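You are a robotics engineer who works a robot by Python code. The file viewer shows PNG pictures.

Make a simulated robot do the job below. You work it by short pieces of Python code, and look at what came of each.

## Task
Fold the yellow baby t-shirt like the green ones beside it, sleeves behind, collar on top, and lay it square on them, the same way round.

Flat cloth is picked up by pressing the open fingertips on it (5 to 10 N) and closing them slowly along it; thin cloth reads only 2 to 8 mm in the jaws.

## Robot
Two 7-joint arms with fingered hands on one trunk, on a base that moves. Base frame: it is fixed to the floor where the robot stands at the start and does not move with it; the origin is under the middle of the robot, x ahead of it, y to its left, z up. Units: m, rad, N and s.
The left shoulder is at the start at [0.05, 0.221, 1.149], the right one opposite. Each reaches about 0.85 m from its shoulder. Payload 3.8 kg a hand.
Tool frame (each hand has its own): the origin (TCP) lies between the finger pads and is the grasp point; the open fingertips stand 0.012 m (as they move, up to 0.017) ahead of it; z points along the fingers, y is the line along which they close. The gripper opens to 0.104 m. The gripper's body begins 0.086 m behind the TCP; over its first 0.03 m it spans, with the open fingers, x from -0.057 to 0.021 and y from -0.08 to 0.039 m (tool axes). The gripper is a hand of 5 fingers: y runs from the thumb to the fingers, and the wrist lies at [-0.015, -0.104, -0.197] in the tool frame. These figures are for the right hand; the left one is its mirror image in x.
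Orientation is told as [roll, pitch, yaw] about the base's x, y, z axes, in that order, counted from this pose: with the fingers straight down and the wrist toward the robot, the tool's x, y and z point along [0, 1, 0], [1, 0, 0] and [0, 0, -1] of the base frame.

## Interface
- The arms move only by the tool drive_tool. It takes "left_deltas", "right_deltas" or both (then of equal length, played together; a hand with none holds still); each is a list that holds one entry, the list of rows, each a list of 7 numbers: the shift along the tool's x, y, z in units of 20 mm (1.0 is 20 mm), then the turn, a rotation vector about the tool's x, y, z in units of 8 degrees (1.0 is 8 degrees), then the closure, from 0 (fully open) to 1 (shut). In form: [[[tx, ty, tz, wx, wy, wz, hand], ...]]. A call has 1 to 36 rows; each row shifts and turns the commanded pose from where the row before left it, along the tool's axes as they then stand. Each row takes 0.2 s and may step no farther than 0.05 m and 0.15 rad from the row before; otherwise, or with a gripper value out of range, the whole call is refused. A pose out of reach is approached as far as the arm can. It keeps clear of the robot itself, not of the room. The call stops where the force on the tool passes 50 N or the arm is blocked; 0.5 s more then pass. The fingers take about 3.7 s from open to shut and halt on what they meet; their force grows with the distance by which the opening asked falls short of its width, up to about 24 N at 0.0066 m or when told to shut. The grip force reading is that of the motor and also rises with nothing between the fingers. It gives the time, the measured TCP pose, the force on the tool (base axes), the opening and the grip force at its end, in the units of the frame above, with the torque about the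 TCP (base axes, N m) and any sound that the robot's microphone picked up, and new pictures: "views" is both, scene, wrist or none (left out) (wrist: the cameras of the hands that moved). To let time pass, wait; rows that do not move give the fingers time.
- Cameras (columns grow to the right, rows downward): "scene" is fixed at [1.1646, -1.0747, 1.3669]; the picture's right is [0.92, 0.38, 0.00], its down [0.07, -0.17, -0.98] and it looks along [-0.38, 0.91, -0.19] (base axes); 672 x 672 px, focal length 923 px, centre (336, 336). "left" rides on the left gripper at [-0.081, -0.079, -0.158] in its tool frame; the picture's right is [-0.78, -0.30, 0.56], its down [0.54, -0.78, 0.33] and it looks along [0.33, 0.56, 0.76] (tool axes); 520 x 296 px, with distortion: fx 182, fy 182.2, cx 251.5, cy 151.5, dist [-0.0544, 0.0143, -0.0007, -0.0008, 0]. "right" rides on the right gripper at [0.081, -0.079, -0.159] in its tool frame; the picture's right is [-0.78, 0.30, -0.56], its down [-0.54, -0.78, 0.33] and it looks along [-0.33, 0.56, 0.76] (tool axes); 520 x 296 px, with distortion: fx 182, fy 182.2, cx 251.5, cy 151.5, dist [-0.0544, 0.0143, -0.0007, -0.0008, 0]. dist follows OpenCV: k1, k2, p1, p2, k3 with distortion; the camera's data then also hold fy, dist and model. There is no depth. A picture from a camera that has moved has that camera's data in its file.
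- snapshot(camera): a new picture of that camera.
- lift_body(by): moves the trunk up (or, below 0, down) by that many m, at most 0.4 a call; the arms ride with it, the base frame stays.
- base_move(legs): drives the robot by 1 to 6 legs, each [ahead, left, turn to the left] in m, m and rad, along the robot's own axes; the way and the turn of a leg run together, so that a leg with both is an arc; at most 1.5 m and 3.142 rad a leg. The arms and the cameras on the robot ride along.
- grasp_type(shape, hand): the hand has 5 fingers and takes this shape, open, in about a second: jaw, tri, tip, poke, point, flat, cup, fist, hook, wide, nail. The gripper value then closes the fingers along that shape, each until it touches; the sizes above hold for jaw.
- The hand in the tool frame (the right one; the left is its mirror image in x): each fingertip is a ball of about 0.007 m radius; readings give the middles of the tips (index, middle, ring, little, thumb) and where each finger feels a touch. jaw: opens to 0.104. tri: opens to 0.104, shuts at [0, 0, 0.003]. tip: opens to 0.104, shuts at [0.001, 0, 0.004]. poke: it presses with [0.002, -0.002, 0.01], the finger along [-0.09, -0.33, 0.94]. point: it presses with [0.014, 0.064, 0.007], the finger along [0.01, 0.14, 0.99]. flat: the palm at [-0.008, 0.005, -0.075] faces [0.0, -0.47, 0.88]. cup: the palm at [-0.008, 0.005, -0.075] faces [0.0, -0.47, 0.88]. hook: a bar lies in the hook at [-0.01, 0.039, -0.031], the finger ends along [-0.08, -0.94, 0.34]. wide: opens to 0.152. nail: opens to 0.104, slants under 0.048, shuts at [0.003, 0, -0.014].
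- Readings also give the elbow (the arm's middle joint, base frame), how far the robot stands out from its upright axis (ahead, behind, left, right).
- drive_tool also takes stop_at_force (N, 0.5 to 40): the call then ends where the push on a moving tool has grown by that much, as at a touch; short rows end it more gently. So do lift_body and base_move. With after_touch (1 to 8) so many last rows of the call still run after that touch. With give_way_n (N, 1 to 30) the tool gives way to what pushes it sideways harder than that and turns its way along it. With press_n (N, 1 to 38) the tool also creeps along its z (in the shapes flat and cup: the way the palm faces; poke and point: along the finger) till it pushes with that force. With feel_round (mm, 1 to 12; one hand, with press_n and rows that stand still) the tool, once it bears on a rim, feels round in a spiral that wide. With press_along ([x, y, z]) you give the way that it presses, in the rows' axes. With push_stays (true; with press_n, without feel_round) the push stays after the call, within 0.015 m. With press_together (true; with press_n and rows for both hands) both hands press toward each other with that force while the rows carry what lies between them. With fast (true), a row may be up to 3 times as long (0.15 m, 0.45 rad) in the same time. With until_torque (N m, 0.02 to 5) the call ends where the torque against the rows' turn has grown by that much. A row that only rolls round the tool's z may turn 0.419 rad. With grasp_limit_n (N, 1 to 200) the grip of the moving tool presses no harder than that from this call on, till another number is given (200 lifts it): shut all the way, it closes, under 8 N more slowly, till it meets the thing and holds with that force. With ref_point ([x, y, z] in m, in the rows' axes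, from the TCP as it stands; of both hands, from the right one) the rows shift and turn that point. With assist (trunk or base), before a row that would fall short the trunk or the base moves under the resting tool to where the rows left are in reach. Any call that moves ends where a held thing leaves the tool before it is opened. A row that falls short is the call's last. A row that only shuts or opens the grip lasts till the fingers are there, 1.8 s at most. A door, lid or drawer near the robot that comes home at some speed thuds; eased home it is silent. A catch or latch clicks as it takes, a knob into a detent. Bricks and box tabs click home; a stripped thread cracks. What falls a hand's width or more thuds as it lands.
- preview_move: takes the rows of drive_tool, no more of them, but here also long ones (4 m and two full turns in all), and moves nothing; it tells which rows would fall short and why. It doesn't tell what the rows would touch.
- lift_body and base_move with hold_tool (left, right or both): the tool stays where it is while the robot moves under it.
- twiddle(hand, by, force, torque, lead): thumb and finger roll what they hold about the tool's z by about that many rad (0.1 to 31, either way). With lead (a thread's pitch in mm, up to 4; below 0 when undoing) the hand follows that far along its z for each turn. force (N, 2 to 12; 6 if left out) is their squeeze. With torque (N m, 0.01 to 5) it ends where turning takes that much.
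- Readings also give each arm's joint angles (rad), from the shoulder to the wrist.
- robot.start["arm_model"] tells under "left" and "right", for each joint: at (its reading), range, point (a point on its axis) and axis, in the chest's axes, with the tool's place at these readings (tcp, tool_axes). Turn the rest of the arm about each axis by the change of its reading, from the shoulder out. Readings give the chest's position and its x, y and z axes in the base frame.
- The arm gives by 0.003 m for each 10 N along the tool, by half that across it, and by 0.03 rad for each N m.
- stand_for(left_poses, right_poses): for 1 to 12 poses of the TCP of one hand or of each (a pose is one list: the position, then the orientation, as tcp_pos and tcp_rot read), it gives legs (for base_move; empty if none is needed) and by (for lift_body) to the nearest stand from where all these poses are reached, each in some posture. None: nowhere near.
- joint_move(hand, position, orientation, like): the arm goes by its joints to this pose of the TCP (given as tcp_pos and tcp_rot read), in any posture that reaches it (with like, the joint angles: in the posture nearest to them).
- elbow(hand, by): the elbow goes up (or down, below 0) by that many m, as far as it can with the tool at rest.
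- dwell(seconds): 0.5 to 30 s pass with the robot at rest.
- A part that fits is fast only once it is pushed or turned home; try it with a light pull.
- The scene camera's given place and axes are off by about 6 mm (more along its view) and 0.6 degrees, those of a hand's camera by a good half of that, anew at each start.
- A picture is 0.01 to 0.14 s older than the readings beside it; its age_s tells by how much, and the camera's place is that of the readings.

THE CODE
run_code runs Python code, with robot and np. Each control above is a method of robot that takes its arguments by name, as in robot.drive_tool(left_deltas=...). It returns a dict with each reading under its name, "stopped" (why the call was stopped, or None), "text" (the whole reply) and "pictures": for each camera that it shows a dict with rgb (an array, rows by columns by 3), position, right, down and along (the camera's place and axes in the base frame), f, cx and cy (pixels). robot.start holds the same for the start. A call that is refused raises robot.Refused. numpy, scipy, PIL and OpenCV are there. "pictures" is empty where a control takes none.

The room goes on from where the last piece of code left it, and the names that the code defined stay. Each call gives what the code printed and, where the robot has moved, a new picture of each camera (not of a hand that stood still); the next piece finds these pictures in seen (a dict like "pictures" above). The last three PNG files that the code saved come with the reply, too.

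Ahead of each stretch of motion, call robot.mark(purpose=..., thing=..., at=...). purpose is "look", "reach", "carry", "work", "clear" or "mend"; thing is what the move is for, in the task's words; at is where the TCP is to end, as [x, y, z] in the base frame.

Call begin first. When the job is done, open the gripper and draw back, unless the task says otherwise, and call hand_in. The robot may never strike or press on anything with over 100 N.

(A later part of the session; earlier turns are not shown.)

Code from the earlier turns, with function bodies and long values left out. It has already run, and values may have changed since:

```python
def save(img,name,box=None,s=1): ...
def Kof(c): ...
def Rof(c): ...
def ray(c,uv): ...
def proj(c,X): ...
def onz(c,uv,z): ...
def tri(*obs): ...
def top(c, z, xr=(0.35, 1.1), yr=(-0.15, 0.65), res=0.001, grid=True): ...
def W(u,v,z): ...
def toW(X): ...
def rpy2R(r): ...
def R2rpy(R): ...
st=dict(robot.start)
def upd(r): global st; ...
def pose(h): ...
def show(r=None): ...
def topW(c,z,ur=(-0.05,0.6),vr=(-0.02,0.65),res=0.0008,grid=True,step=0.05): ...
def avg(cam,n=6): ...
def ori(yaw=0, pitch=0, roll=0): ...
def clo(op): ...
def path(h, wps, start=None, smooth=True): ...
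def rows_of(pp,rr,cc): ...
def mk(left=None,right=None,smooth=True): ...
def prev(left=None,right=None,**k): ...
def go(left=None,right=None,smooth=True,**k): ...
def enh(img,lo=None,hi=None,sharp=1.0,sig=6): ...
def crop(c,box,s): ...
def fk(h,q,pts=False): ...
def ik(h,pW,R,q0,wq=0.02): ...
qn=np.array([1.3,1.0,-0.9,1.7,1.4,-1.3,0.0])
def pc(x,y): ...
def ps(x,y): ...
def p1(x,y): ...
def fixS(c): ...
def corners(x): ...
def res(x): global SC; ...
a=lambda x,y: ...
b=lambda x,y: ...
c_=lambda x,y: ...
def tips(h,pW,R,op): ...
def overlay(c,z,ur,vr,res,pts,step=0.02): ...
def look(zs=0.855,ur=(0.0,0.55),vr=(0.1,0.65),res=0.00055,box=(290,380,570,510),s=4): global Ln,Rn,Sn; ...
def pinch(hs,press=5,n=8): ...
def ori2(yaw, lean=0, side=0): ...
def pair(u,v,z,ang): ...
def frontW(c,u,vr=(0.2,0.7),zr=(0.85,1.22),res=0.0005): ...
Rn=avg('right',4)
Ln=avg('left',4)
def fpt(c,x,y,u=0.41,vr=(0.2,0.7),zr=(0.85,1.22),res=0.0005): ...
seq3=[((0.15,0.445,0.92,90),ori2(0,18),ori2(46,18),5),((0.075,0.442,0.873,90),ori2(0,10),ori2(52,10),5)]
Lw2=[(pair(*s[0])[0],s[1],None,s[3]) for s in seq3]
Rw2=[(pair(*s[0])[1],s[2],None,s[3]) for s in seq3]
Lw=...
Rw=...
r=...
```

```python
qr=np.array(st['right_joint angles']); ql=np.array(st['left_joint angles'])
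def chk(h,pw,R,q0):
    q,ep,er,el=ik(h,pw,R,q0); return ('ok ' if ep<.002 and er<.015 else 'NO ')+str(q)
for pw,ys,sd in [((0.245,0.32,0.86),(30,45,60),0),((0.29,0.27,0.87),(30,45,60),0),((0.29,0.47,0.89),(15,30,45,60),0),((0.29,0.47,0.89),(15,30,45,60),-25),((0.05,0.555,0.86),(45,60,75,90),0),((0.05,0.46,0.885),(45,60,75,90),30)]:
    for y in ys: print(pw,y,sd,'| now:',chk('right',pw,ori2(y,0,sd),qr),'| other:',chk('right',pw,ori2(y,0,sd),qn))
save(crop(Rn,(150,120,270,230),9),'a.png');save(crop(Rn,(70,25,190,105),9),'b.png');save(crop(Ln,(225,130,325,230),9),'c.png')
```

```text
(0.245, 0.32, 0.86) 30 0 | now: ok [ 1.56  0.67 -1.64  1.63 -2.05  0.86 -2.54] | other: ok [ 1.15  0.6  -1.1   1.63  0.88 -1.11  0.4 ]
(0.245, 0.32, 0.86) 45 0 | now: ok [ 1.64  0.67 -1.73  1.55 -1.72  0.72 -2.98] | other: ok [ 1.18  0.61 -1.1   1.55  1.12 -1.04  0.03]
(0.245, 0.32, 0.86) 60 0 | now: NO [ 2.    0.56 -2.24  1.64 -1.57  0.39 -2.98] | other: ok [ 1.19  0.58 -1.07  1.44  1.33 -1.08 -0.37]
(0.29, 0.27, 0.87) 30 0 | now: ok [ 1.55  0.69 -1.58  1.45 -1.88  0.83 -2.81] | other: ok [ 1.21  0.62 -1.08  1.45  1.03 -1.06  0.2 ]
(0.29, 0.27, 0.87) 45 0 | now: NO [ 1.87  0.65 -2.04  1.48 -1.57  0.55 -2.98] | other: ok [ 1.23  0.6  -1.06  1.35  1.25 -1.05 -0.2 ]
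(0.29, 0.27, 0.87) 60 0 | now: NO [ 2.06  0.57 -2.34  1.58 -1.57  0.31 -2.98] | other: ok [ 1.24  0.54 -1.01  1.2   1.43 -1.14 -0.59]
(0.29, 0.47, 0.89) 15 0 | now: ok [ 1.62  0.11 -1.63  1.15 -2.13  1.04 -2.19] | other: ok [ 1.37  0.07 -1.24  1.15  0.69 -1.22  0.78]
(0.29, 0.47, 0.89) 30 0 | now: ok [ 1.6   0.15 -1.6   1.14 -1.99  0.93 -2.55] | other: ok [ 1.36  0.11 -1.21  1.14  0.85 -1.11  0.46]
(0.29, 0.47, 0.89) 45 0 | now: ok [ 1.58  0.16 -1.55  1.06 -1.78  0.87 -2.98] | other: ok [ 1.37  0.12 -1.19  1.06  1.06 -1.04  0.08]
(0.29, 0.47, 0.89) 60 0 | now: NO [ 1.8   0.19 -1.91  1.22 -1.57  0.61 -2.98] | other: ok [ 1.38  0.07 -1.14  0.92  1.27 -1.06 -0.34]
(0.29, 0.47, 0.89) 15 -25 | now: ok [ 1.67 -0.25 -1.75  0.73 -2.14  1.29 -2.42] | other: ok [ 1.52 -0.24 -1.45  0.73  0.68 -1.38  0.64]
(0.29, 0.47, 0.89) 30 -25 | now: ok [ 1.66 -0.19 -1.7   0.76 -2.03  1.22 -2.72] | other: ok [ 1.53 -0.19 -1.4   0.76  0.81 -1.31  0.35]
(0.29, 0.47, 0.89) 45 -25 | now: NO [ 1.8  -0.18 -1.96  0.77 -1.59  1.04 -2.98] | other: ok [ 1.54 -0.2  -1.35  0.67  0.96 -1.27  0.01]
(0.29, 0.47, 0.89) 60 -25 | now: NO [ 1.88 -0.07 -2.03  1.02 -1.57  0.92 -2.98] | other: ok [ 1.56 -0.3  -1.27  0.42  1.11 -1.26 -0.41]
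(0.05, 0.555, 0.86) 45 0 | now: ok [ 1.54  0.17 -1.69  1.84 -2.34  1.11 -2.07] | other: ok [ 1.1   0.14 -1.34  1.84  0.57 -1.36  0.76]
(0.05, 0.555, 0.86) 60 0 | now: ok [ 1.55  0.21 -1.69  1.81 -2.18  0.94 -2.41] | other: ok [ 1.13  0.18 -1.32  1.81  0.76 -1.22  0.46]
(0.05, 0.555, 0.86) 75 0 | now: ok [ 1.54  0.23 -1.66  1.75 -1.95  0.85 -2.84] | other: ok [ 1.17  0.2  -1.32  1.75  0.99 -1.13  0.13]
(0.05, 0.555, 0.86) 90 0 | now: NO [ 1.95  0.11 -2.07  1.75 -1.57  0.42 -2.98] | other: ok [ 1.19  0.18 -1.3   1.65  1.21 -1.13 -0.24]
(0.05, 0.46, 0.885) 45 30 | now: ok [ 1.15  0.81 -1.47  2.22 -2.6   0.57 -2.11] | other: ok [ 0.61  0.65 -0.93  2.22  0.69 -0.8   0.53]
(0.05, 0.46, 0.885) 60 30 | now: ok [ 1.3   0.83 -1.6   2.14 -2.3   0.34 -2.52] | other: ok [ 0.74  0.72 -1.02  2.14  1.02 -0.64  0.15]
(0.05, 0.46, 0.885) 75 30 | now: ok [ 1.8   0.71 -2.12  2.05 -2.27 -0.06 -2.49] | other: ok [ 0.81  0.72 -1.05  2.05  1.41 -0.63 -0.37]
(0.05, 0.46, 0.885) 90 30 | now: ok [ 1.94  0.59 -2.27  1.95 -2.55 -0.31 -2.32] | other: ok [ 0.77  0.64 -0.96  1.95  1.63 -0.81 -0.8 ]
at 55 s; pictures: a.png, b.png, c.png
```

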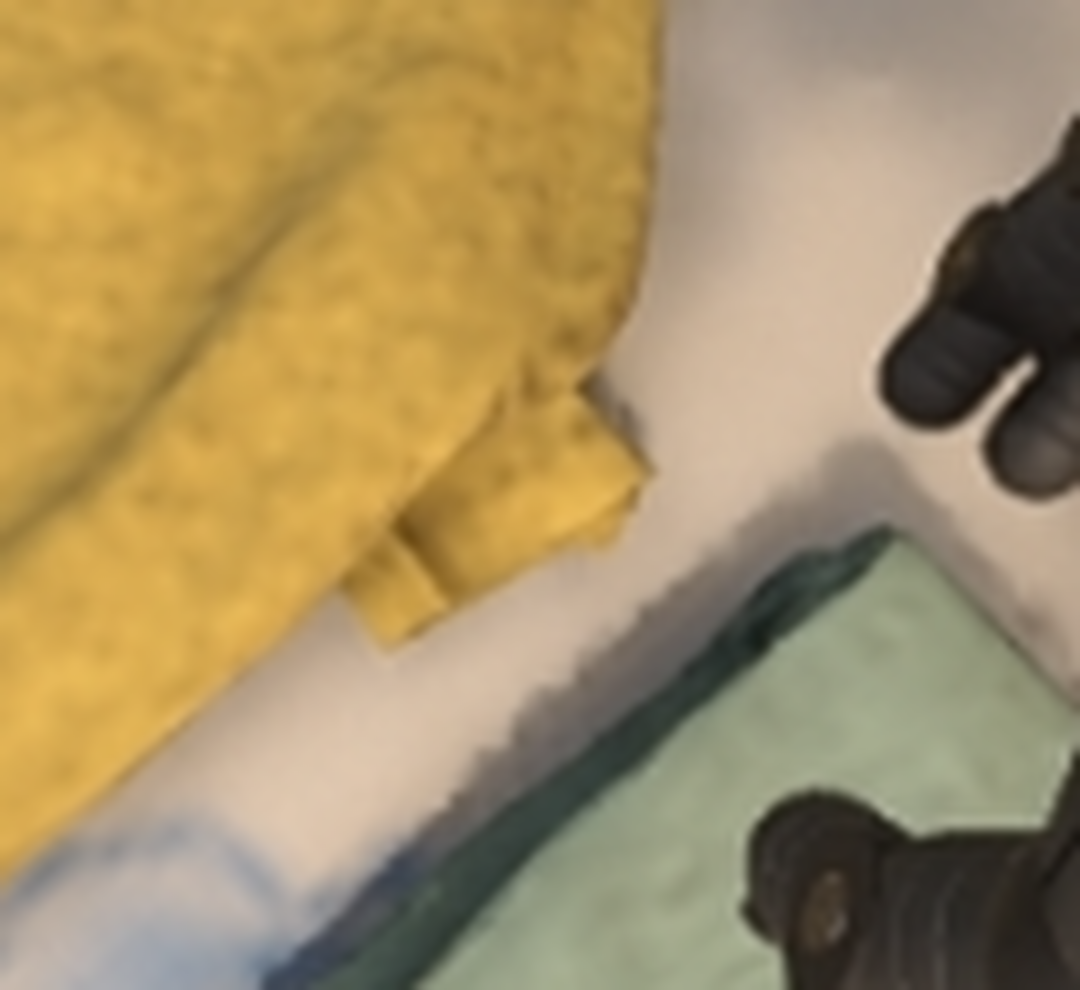

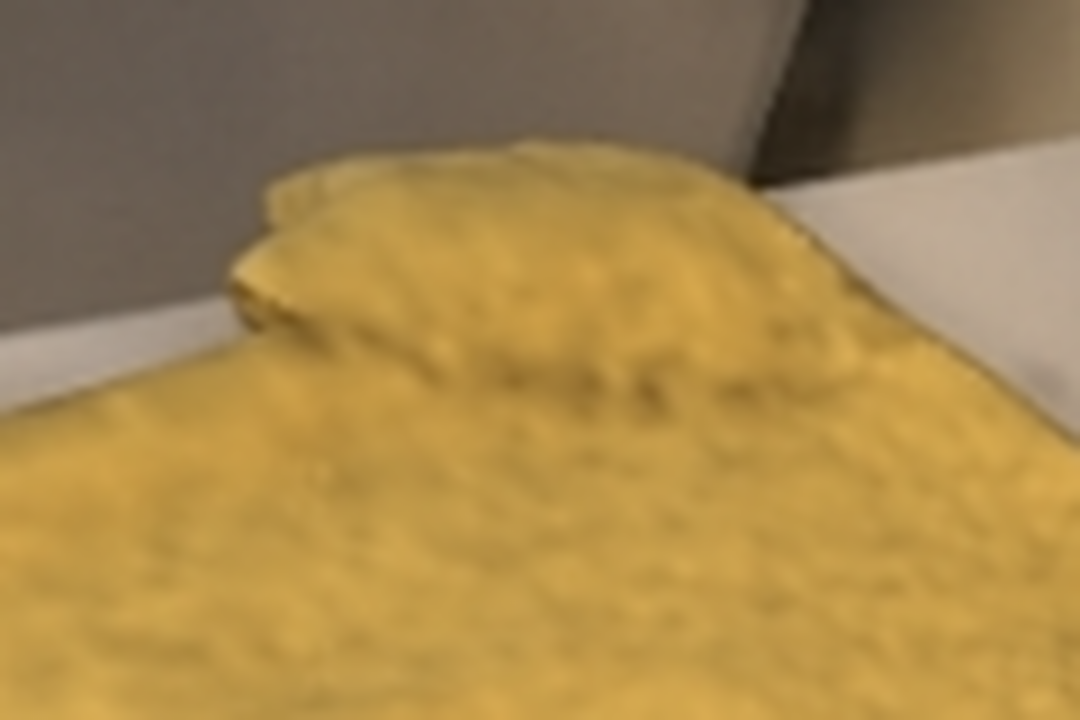

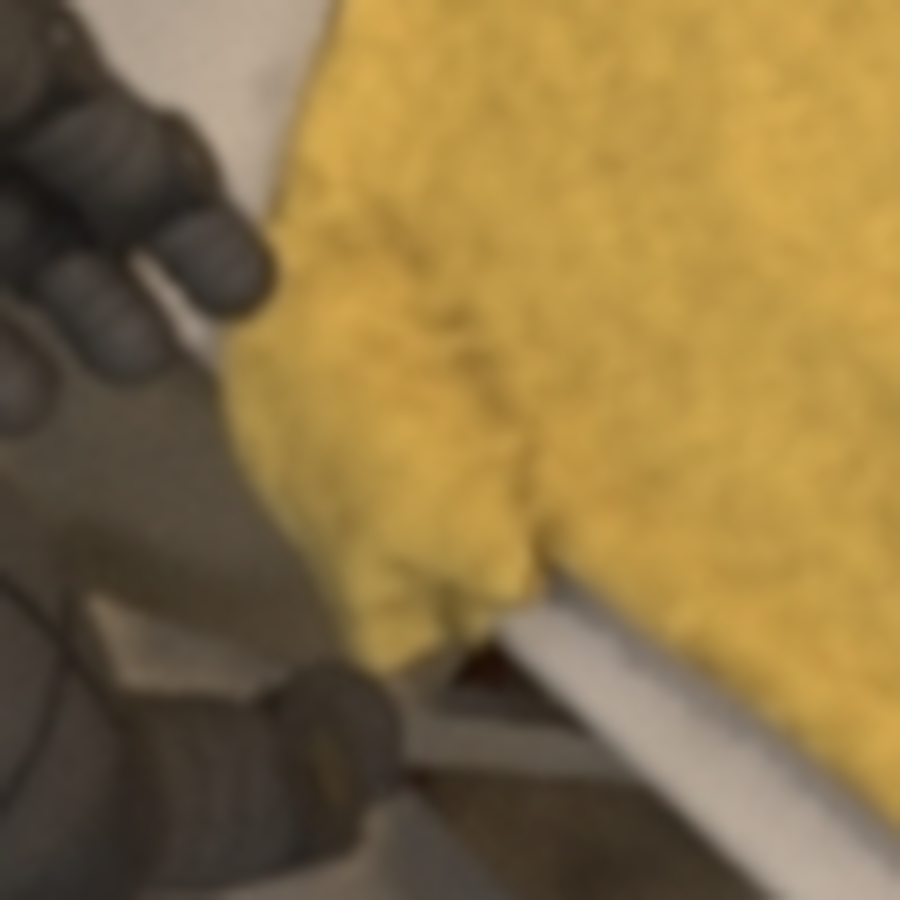

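```python
robot.mark(purpose='reach',thing='yellow baby t-shirt (left sleeve)',at=W(0.306,0.564,0.86).tolist())
r=go(left=[((0.285,0.565,0.94),ori(-8),clo(0.04),5),((0.306,0.564,0.888),ori(-3),clo(0.038),4)])
def over(h,z=0.857,half=0.1,name='a.png'):
    c=avg(h,3); p,R=pose(h);T=p+np.array(st[h+'_fingertips'])@R.T; w=toW(p)
    save(overlay(c,z,(w[0]-half,w[0]+half),(w[1]-half,w[1]+half),half/450,T),name); print(h,'tips',toW(T).round(3).tolist()); return c
Ln=over('left');Sn=fixS(avg('scene',2));save(crop(Sn,(380,370,520,470),7),'b.png')
```

```text
left_deltas 9 max step 0.028 rot 0.06
t 57.3 stopped None
left W [0.3054 0.5637 0.8876] rpyW [ 0.   0.2 -3.2] F [0.3, -0.1, 0.1] open 0.0378 gf 0.0 q [1.185, 0.667, -1.0, 1.496, 0.764, -1.225, 0.653] elb [-0.07  0.77  1.04]
right W [0.1902 0.3006 1.0003] rpyW [-0.2  0.3 20.5] F [0.5, -0.2, -0.3] open 0.0437 gf 0.0 q [1.791, 0.822, -1.517, 1.943, -1.943, 1.204, -2.306] elb [-0.07 -0.03  1.17]
left joints allow a turn about the tool's z of: [1.571, -1.745]
stops so far: 1
left tips [[0.331, 0.556, 0.884], [0.331, 0.573, 0.884], [0.333, 0.59, 0.888], [0.336, 0.605, 0.899], [0.277, 0.565, 0.885]]
at 57 s; pictures: scene, left, a.png, b.png
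```

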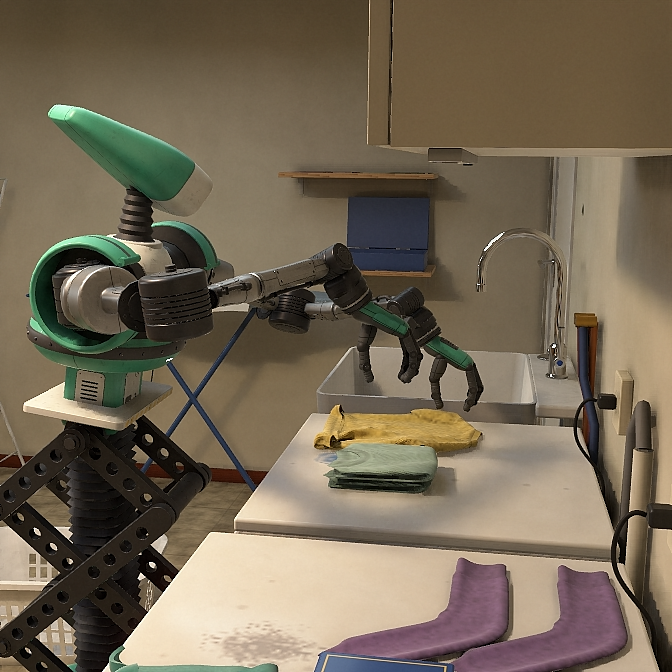

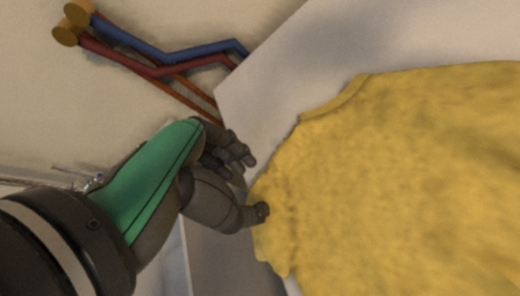

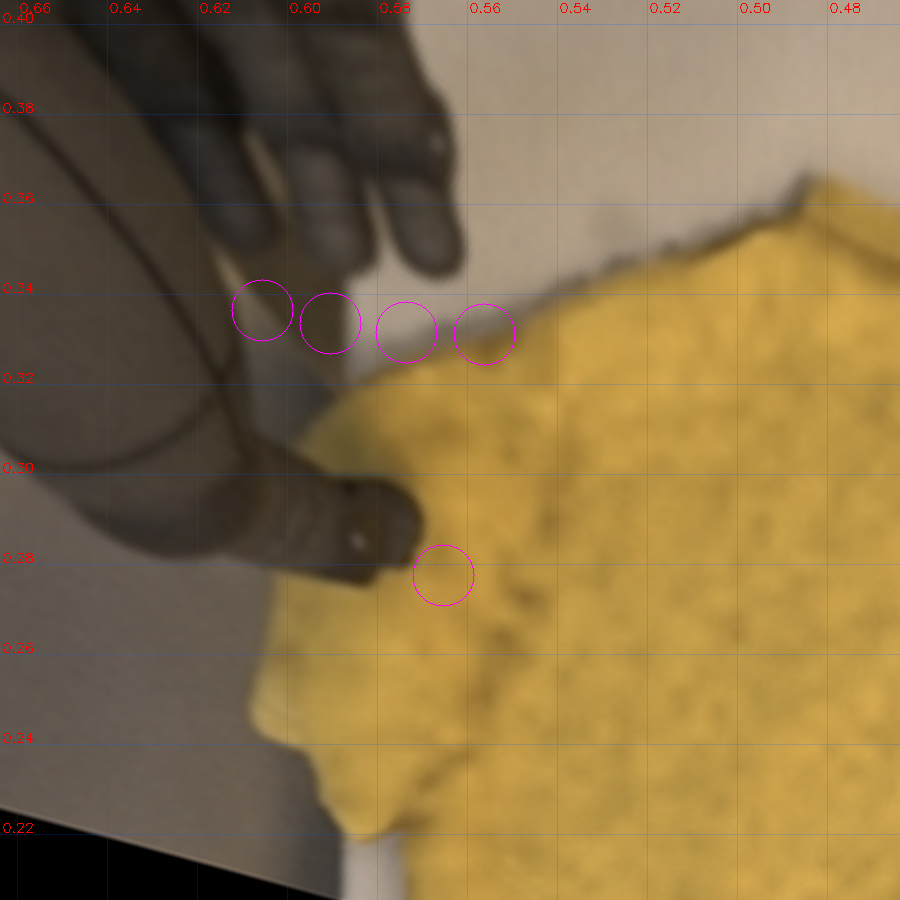

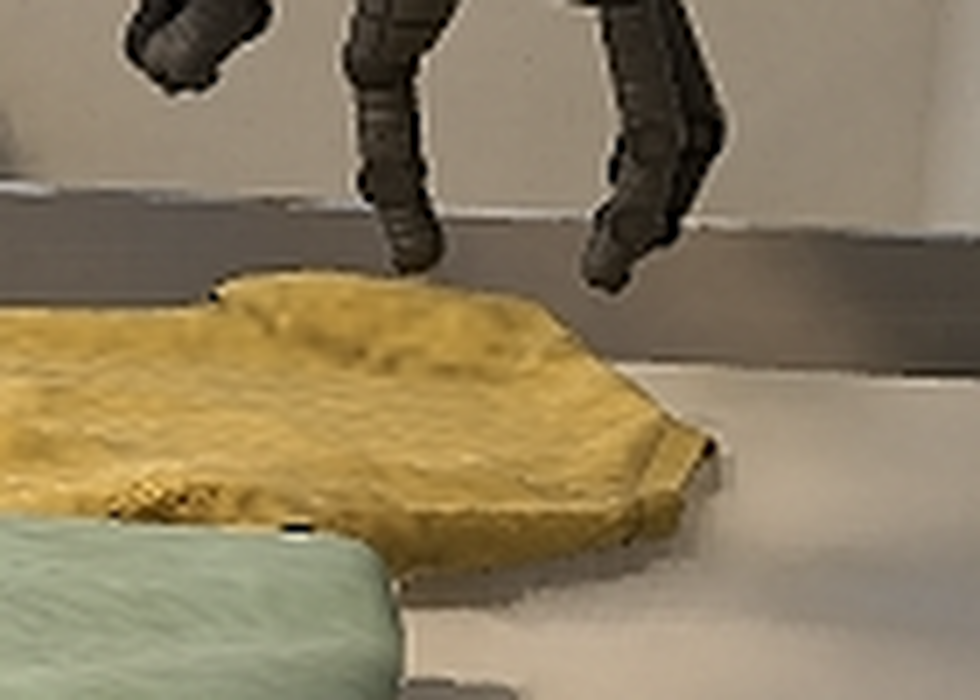

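```python
robot.mark(purpose='reach',thing='yellow baby t-shirt (left shoulder)',at=W(0.321,0.538,0.86).tolist())
r=go(left=[((0.321,0.538,0.872),ori(5),clo(0.036),3)])
r=go(left=[((0.321,0.538,0.85),None,None,3)],stop_at_force=3.5)
r=pinch(['left'])
print(r['left_fingertips'])
Ln=avg('left',3);Sn=fixS(avg('scene',3))
save(crop(Ln,(170,90,350,296),5),'a.png');save(crop(Sn,(380,370,520,470),7),'b.png')
```

```text
left_deltas 3 max step 0.011 rot 0.047
t 58.4 stopped None
left W [0.3213 0.538  0.8726] rpyW [ 0.  -0.2  5.3] F [0.4, 0.0, -0.1] open 0.0352 gf 0.0 q [1.199, 0.539, -1.033, 1.396, 0.627, -1.269, 0.827] elb [-0.05  0.73  1.03]
right W [0.1902 0.3005 1.0003] rpyW [-0.2  0.3 20.5] F [0.6, -0.2, 0.0] open 0.0437 gf 0.0 q [1.791, 0.82, -1.517, 1.943, -1.943, 1.204, -2.306] elb [-0.07 -0.03  1.17]
left joints allow a turn about the tool's z of: [1.571, -1.396]
stops so far: 1
left_deltas 3 max step 0.008 rot 0.0
t 59.8 stopped stopped in row 3 (left hand): the force on the tool changed by as much as was asked; the commanded pose now lies on the row's line, as far along as the tool got
left W [0.3216 0.5381 0.8602] rpyW [ 0.  -0.1  5.2] F [0.4, -0.3, 0.8] open 0.0351 gf 0.1 q [1.18, 0.536, -1.035, 1.382, 0.614, -1.246, 0.827] elb [-0.05  0.73  1.03]
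right W [0.19   0.3005 1.0002] rpyW [-0.2  0.3 20.5] F [0.7, -0.3, -0.1] open 0.0437 gf 0.1 q [1.791, 0.822, -1.517, 1.943, -1.943, 1.204, -2.307] elb [-0.07 -0.03  1.17]
left joints allow a turn about the tool's z of: [1.571, -1.396]
stops so far: 1
stopped in row 3 (left hand): the force on the tool changed by as much as was asked; the commanded pose now lies on the row's line, as far along as the tool got
left_deltas 11 max step 0.0 rot 0.0
t 64.7 stopped None
left W [0.3217 0.5391 0.8585] rpyW [-0.2 -0.5  5.2] F [0.0, 0.6, 5.8] open 0.0045 gf 23.8 q [1.173, 0.536, -1.033, 1.384, 0.606, -1.236, 0.831] elb [-0.05  0.73  1.03]
right W [0.1895 0.3012 1.0004] rpyW [-0.3  0.2 20.5] F [0.3, -0.1, -0.1] open 0.0437 gf 0.0 q [1.791, 0.822, -1.517, 1.943, -1.943, 1.204, -2.306] elb [-0.07 -0.03  1.17]
left_mean force: [0.22, -0.13, 4.6]
left_touch: [[-0.0102, 0.0116, 0.0126], -, -, -, -]
right_mean force: [0.5, -0.29, -0.17]
left joints allow a turn about the tool's z of: [1.396, -1.396]
stops so far: 1
[[-0.0064, 0.01, 0.0046], [0.0106, 0.007, 0.0018], [0.0284, 0.0049, -0.0006], [0.0428, 0.0068, -0.012], [-0.0007, -0.0033, 0.0015]]
at 65 s; pictures: scene, left, a.png, b.png
```

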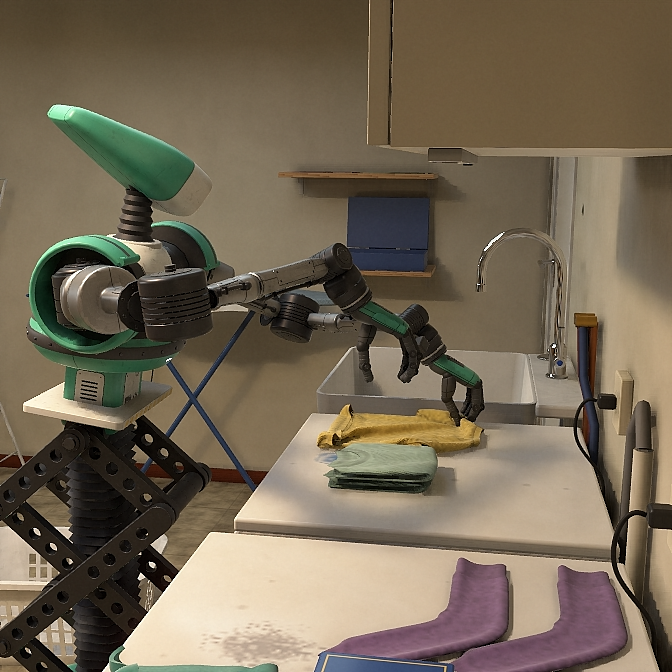

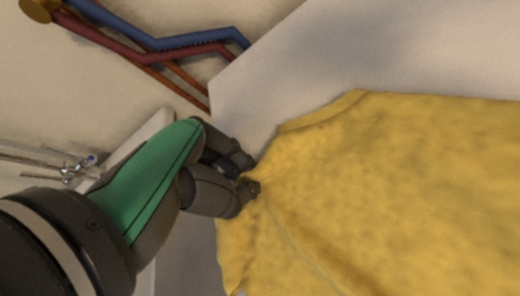

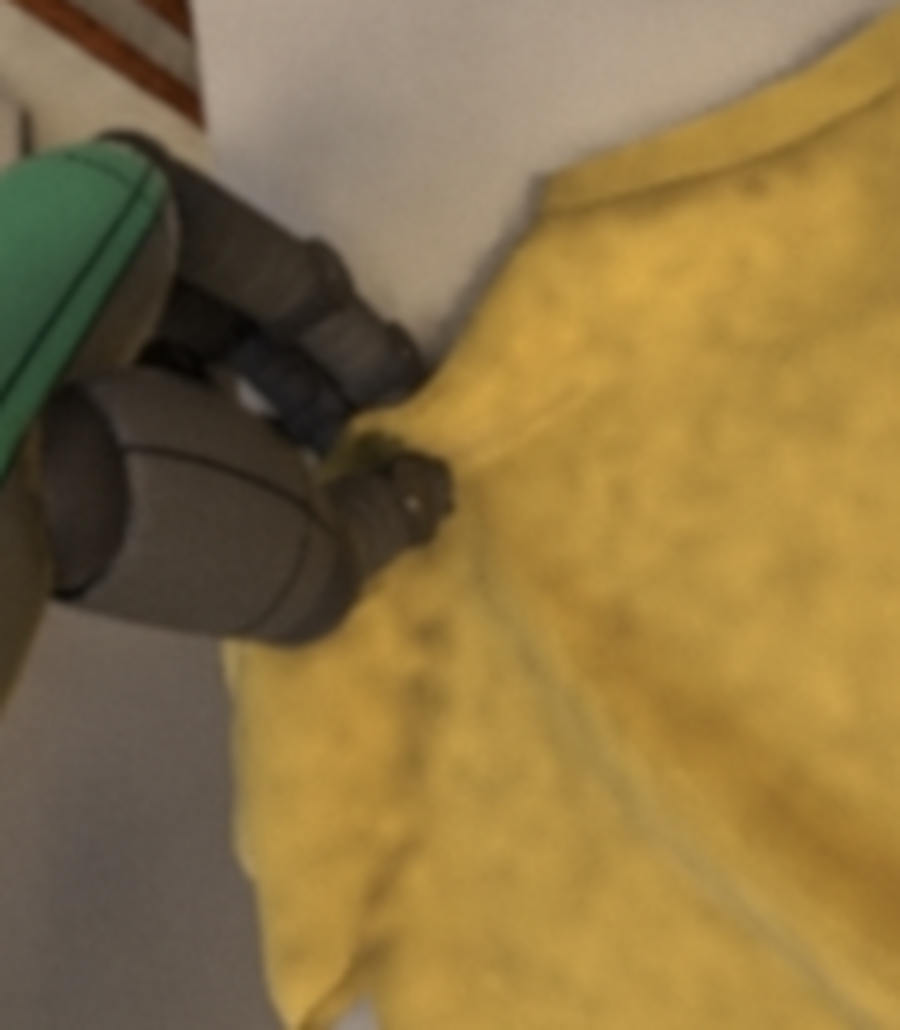

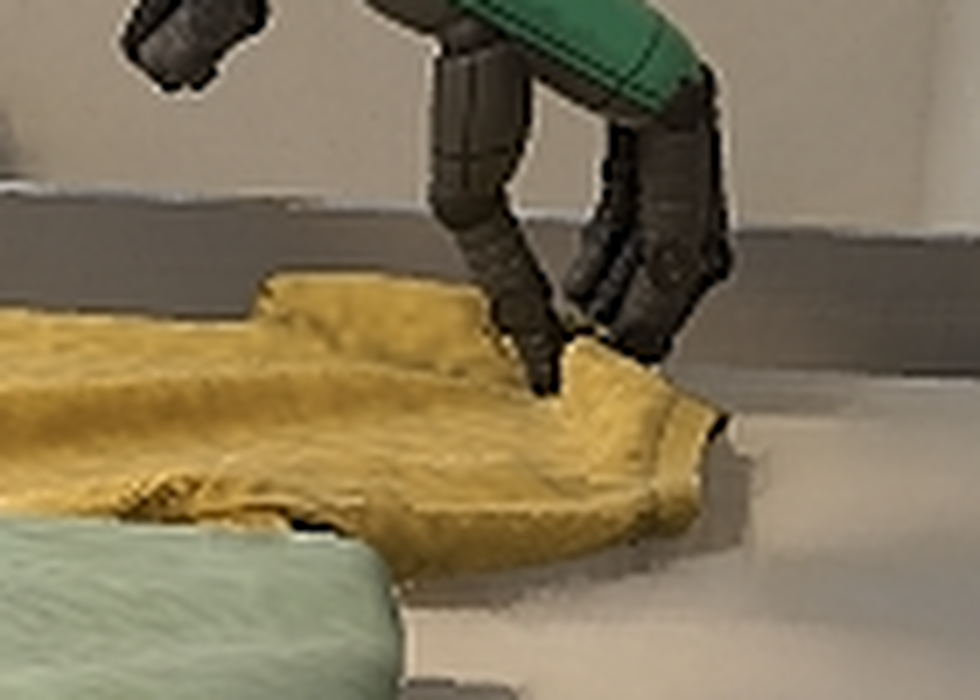

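```python
robot.mark(purpose='work',thing='yellow baby t-shirt (draw it clear of the stack)',at=W(0.33,0.585,0.875).tolist())
r=go(left=[((0.323,0.548,0.872),None,None,2),((0.335,0.588,0.877),None,None,5)],right=[((0.265,0.335,0.935),ori(22),clo(0.036),7)])
look(ur=(0.0,0.45),vr=(0.2,0.68),res=0.00045,box=(290,370,570,510),s=4)
Rn=over('right',name='b.png')
```

```text
left_deltas 7 max step 0.011 rot 0.0
right_deltas 7 max step 0.015 rot 0.004
t 67.3 stopped None
left W [0.3346 0.588  0.8731] rpyW [ 0.  -0.2  5.2] F [0.3, 0.0, -0.2] open 0.004 gf 23.9 q [1.189, 0.6, -0.981, 1.34, 0.679, -1.211, 0.714] elb [-0.06  0.75  1.03]
right W [0.2651 0.3345 0.9351] rpyW [-0.2 -0.1 22.1] F [0.3, -0.1, -0.1] open 0.0355 gf 0.0 q [1.676, 0.595, -1.569, 1.587, -2.012, 1.037, -2.421] elb [-0.03  0.02  1.14]
left joints allow a turn about the tool's z of: [1.396, -1.396]
right joints allow a turn about the tool's z of: [2.094, -0.349]
stops so far: 1
right tips [[0.287, 0.349, 0.931], [0.292, 0.334, 0.931], [0.3, 0.32, 0.935], [0.307, 0.306, 0.947], [0.241, 0.325, 0.932]]
at 67 s; pictures: scene, right, left, a.png, c.png, b.png
```

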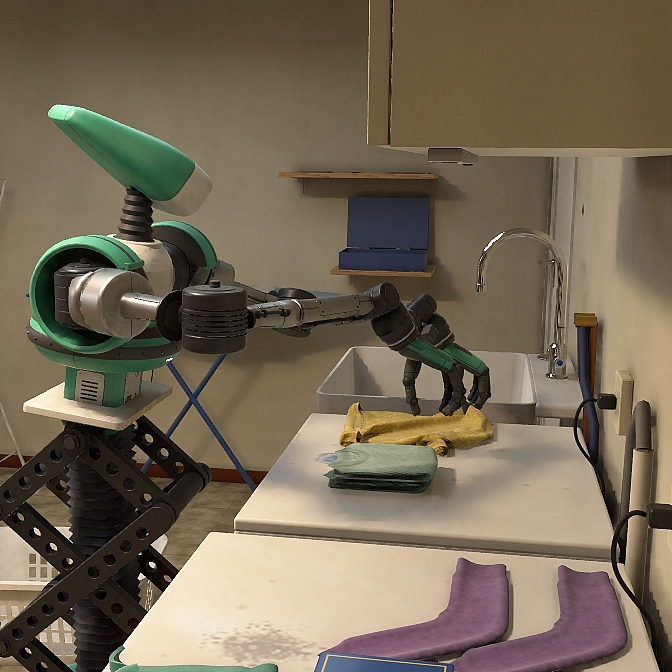

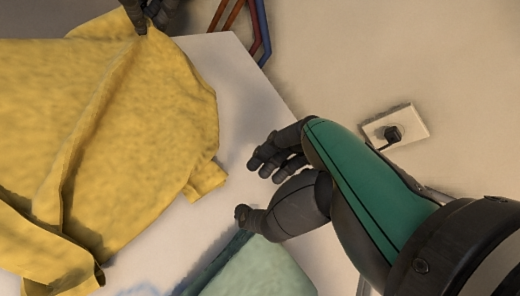

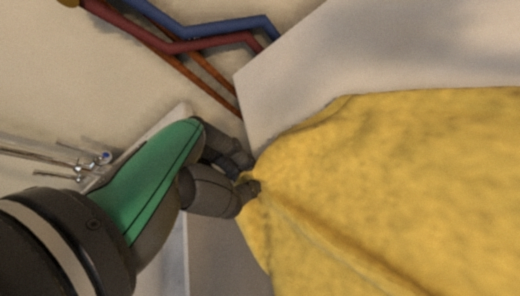

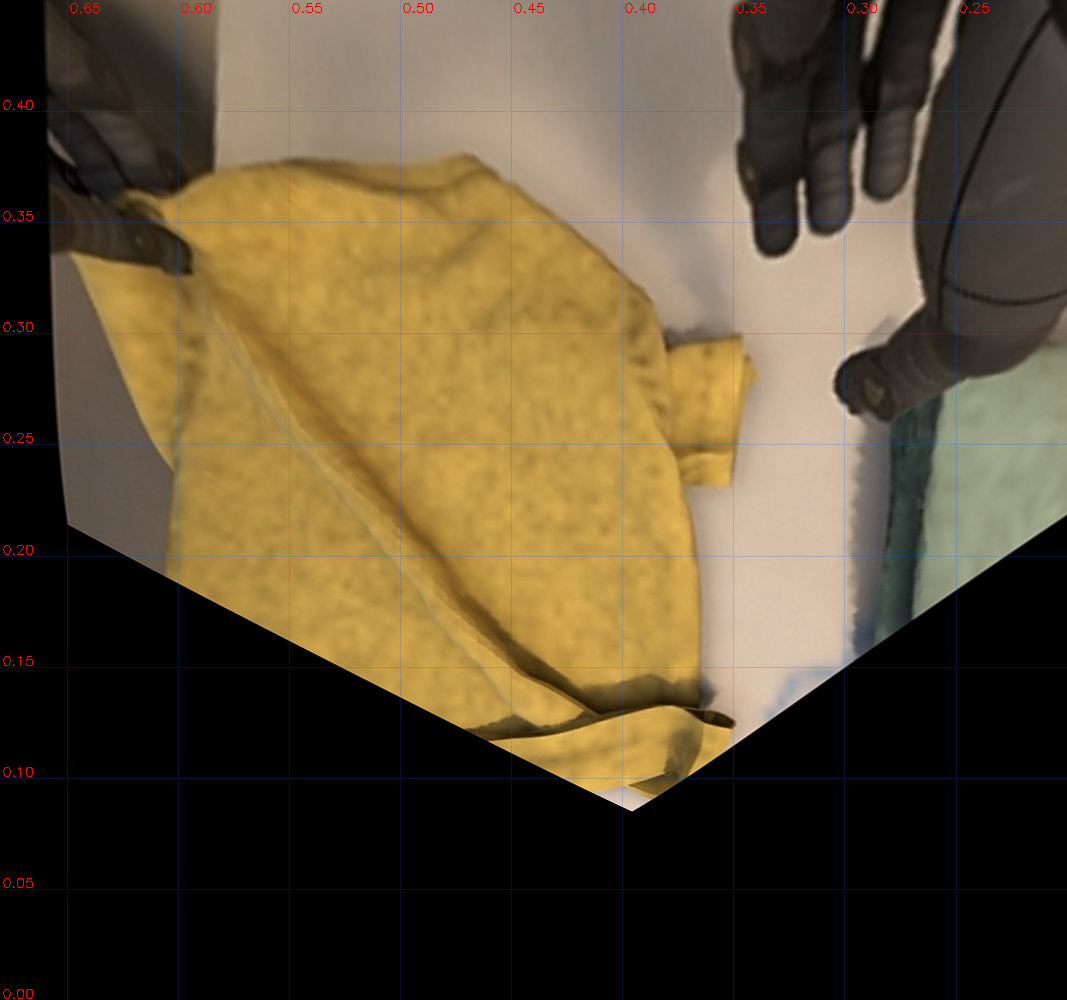

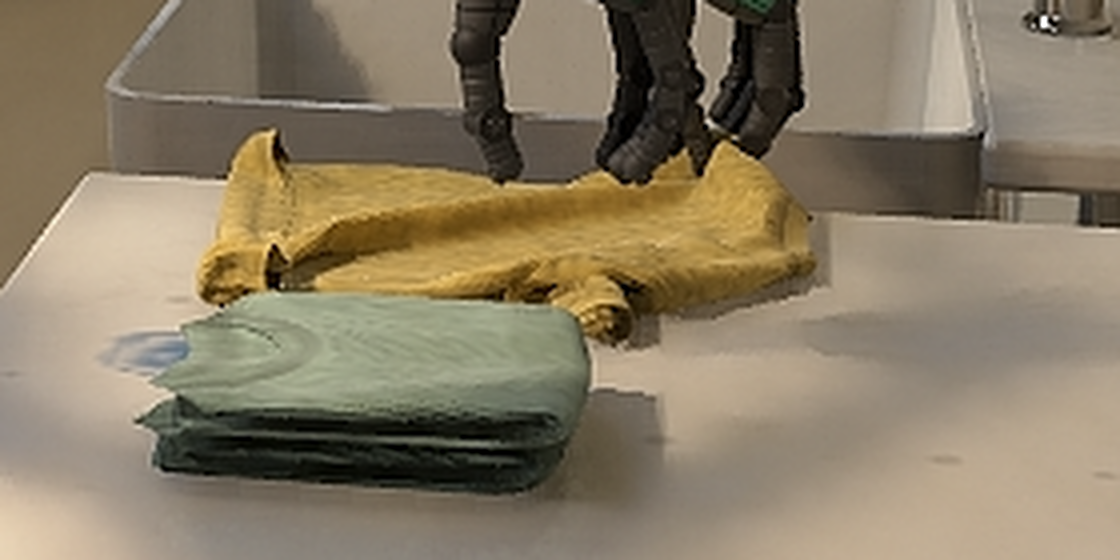

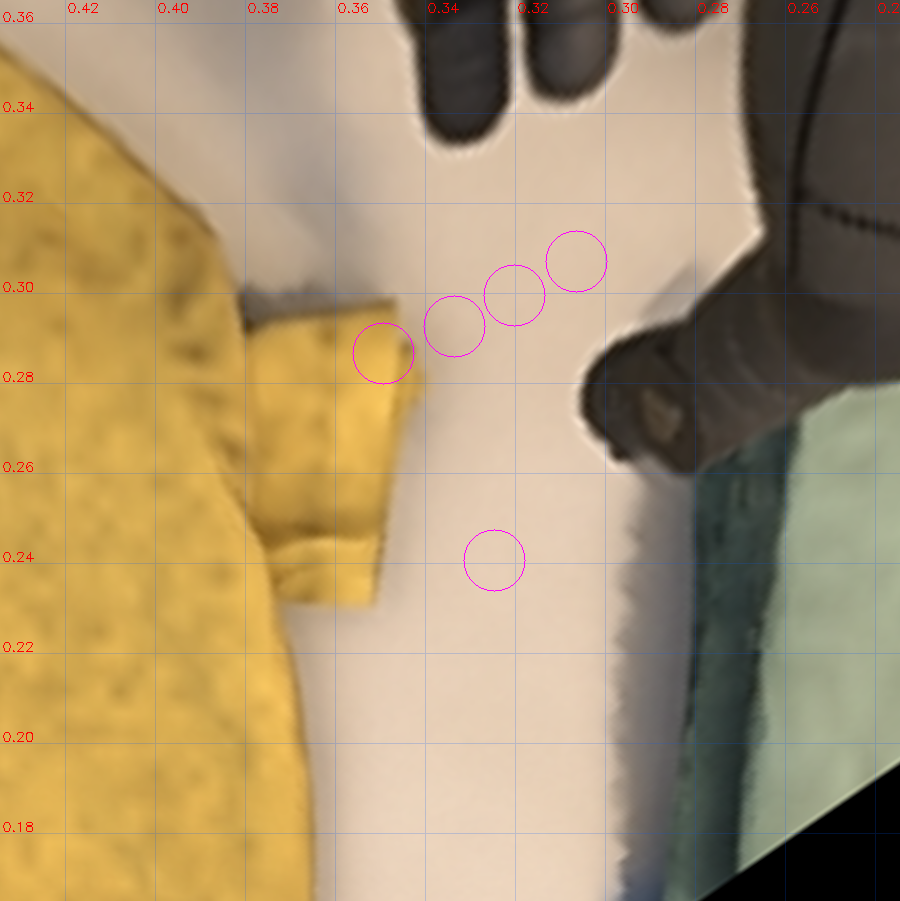

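```python
robot.mark(purpose='reach',thing='yellow baby t-shirt (right cuff)',at=W(0.279,0.359,0.86).tolist())
r=go(right=[((0.277,0.355,0.90),ori(12),None,3),((0.279,0.359,0.876),ori(8),clo(0.038),2)])
r=go(right=[((0.279,0.359,0.85),None,None,4)],stop_at_force=3.5)
r=pinch(['right'])
print(r['right_fingertips'])
Rn=avg('right',3);Sn=fixS(avg('scene',3))
save(crop(Rn,(150,90,330,270),5),'a.png');save(crop(Sn,(380,380,520,480),7),'b.png')
```

```text
right_deltas 5 max step 0.016 rot 0.059
t 68.9 stopped None
left W [0.3349 0.5875 0.873 ] rpyW [ 0.  -0.2  5.2] F [0.0, -0.1, -0.2] open 0.004 gf 23.7 q [1.189, 0.599, -0.981, 1.34, 0.679, -1.211, 0.714] elb [-0.06  0.75  1.03]
right W [0.279  0.3588 0.876 ] rpyW [0.2 0.3 7.6] F [0.4, -0.2, 0.2] open 0.037 gf 0.0 q [1.599, 0.438, -1.63, 1.461, -2.215, 1.086, -2.073] elb [-0.01  0.07  1.12]
right joints allow a turn about the tool's z of: [1.571, -0.524]
stops so far: 1
right_deltas 4 max step 0.007 rot 0.0
t 70.5 stopped stopped in row 4 (right hand): the force on the tool changed by as much as was asked; the commanded pose now lies on the row's line, as far along as the tool got
left W [0.3347 0.5875 0.8729] rpyW [ 0.  -0.2  5.2] F [0.4, 0.3, -0.2] open 0.004 gf 24.0 q [1.189, 0.599, -0.981, 1.34, 0.679, -1.211, 0.714] elb [-0.06  0.75  1.03]
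right W [0.2792 0.36   0.8575] rpyW [0.2 0.4 7.8] F [0.2, -0.2, 1.4] open 0.0376 gf 0.0 q [1.571, 0.428, -1.646, 1.44, -2.238, 1.056, -2.063] elb [-0.01  0.07  1.11]
right joints allow a turn about the tool's z of: [1.396, -0.524]
stops so far: 1
stopped in row 4 (right hand): the force on the tool changed by as much as was asked; the commanded pose now lies on the row's line, as far along as the tool got
right_deltas 11 max step 0.0 rot 0.0
t 74.6 stopped None
left W [0.334  0.5875 0.8733] rpyW [ 0.  -0.2  5.2] F [0.2, -0.1, -0.1] open 0.004 gf 24.0 q [1.189, 0.599, -0.981, 1.34, 0.677, -1.21, 0.714] elb [-0.06  0.75  1.03]
right W [0.2794 0.3593 0.8556] rpyW [0.3 0.  7.7] F [0.0, -1.0, 6.4] open 0.0083 gf 23.9 q [1.566, 0.429, -1.648, 1.44, -2.25, 1.047, -2.056] elb [-0.02  0.07  1.11]
left_mean force: [0.28, -0.02, -0.15]
right_mean force: [0.14, -0.24, 4.34]
right_touch: [[0.0098, 0.0112, 0.0125], -, -, -, -]
right joints allow a turn about the tool's z of: [1.396, -0.524]
stops so far: 1
[[0.0064, 0.0109, 0.0043], [-0.0115, 0.011, 0.0038], [-0.027, 0.0067, 0.0001], [-0.0419, 0.0098, -0.0121], [0.0012, -0.0056, 0.0001]]
at 75 s; pictures: scene, right, a.png, b.png
```

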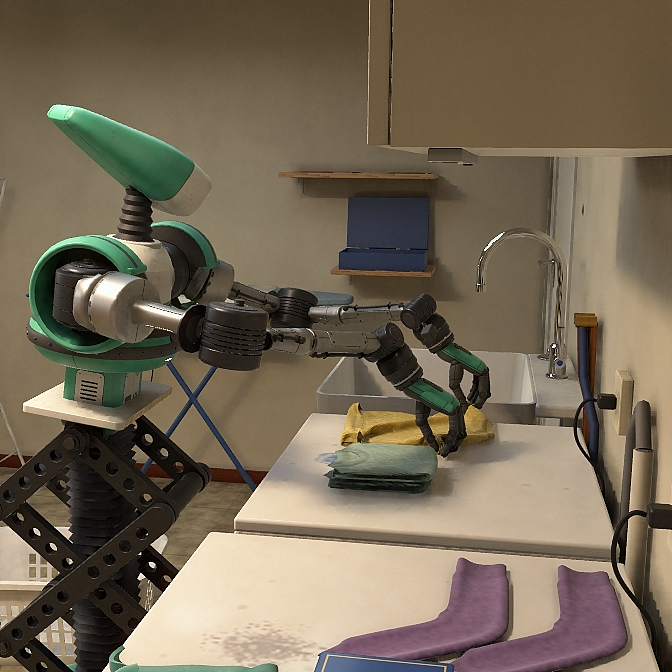

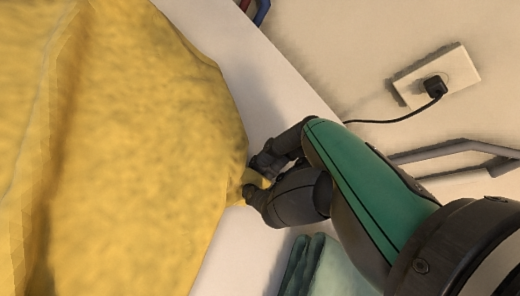

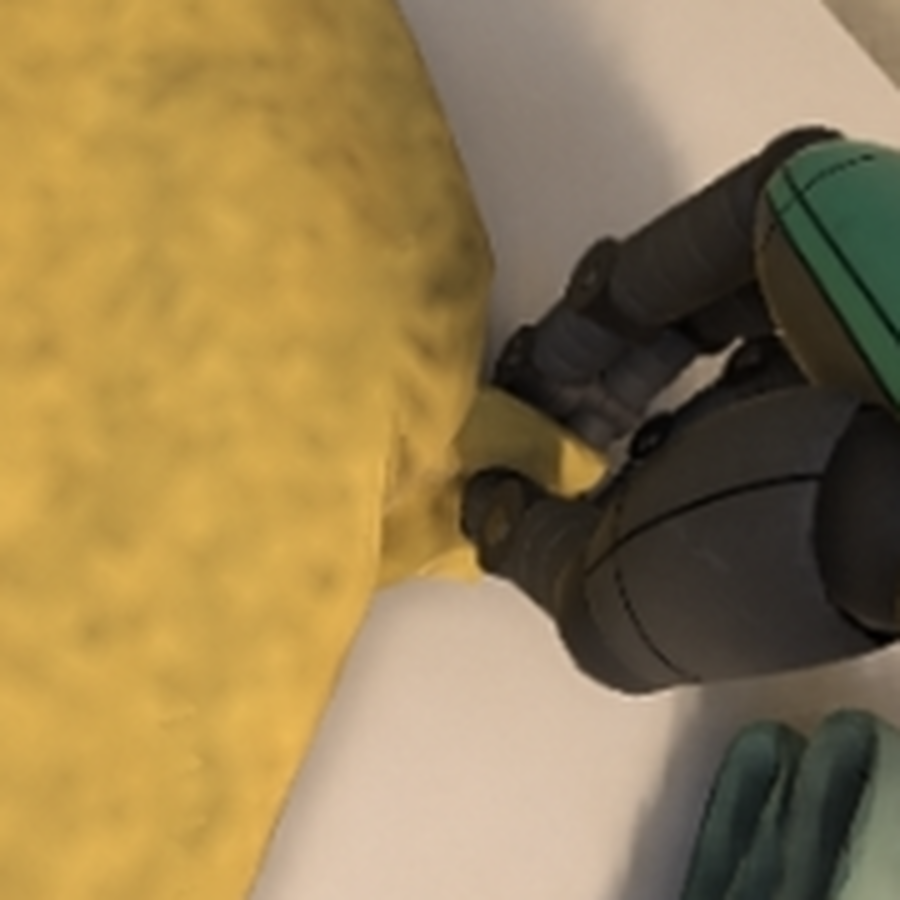

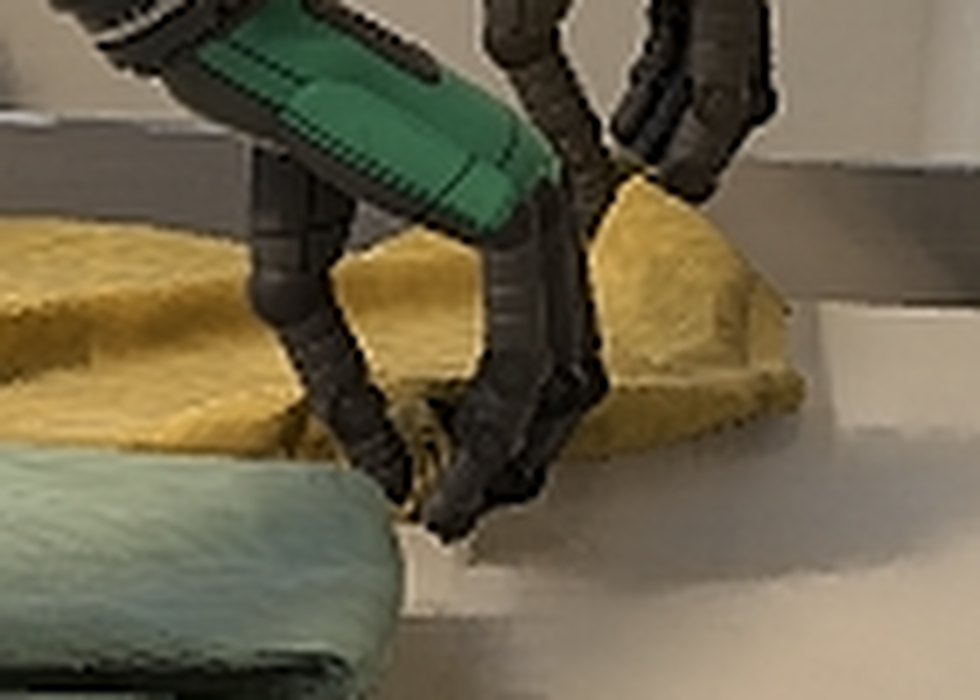

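```python
robot.mark(purpose='work',thing='yellow baby t-shirt (pull the right sleeve out)',at=W(0.305,0.312,0.89).tolist())
r=go(left=[((0.335,0.588,0.888),None,None,7)],right=[((0.284,0.35,0.872),None,None,2),((0.305,0.312,0.89),ori(5),None,5)])
look(ur=(0.0,0.45),vr=(0.2,0.68),res=0.00045,box=(290,370,570,510),s=4)
```

```text
left_deltas 7 max step 0.002 rot 0.0
right_deltas 7 max step 0.011 rot 0.01
t 76.5 stopped None
left W [0.3363 0.5882 0.8871] rpyW [ 0.  -0.2  5.2] F [0.3, -0.2, -0.1] open 0.004 gf 24.2 q [1.21, 0.599, -0.97, 1.342, 0.689, -1.236, 0.702] elb [-0.06  0.75  1.04]
right W [0.3048 0.3115 0.8866] rpyW [-0.   0.4  5.2] F [0.2, -0.1, 0.1] open 0.0025 gf 24.0 q [1.614, 0.501, -1.616, 1.405, -2.164, 1.061, -2.157] elb [-0.02  0.05  1.12]
left joints allow a turn about the tool's z of: [1.396, -1.396]
right joints allow a turn about the tool's z of: [1.396, -0.524]
stops so far: 1
at 77 s; pictures: scene, right, left, a.png, b.png, c.png
```

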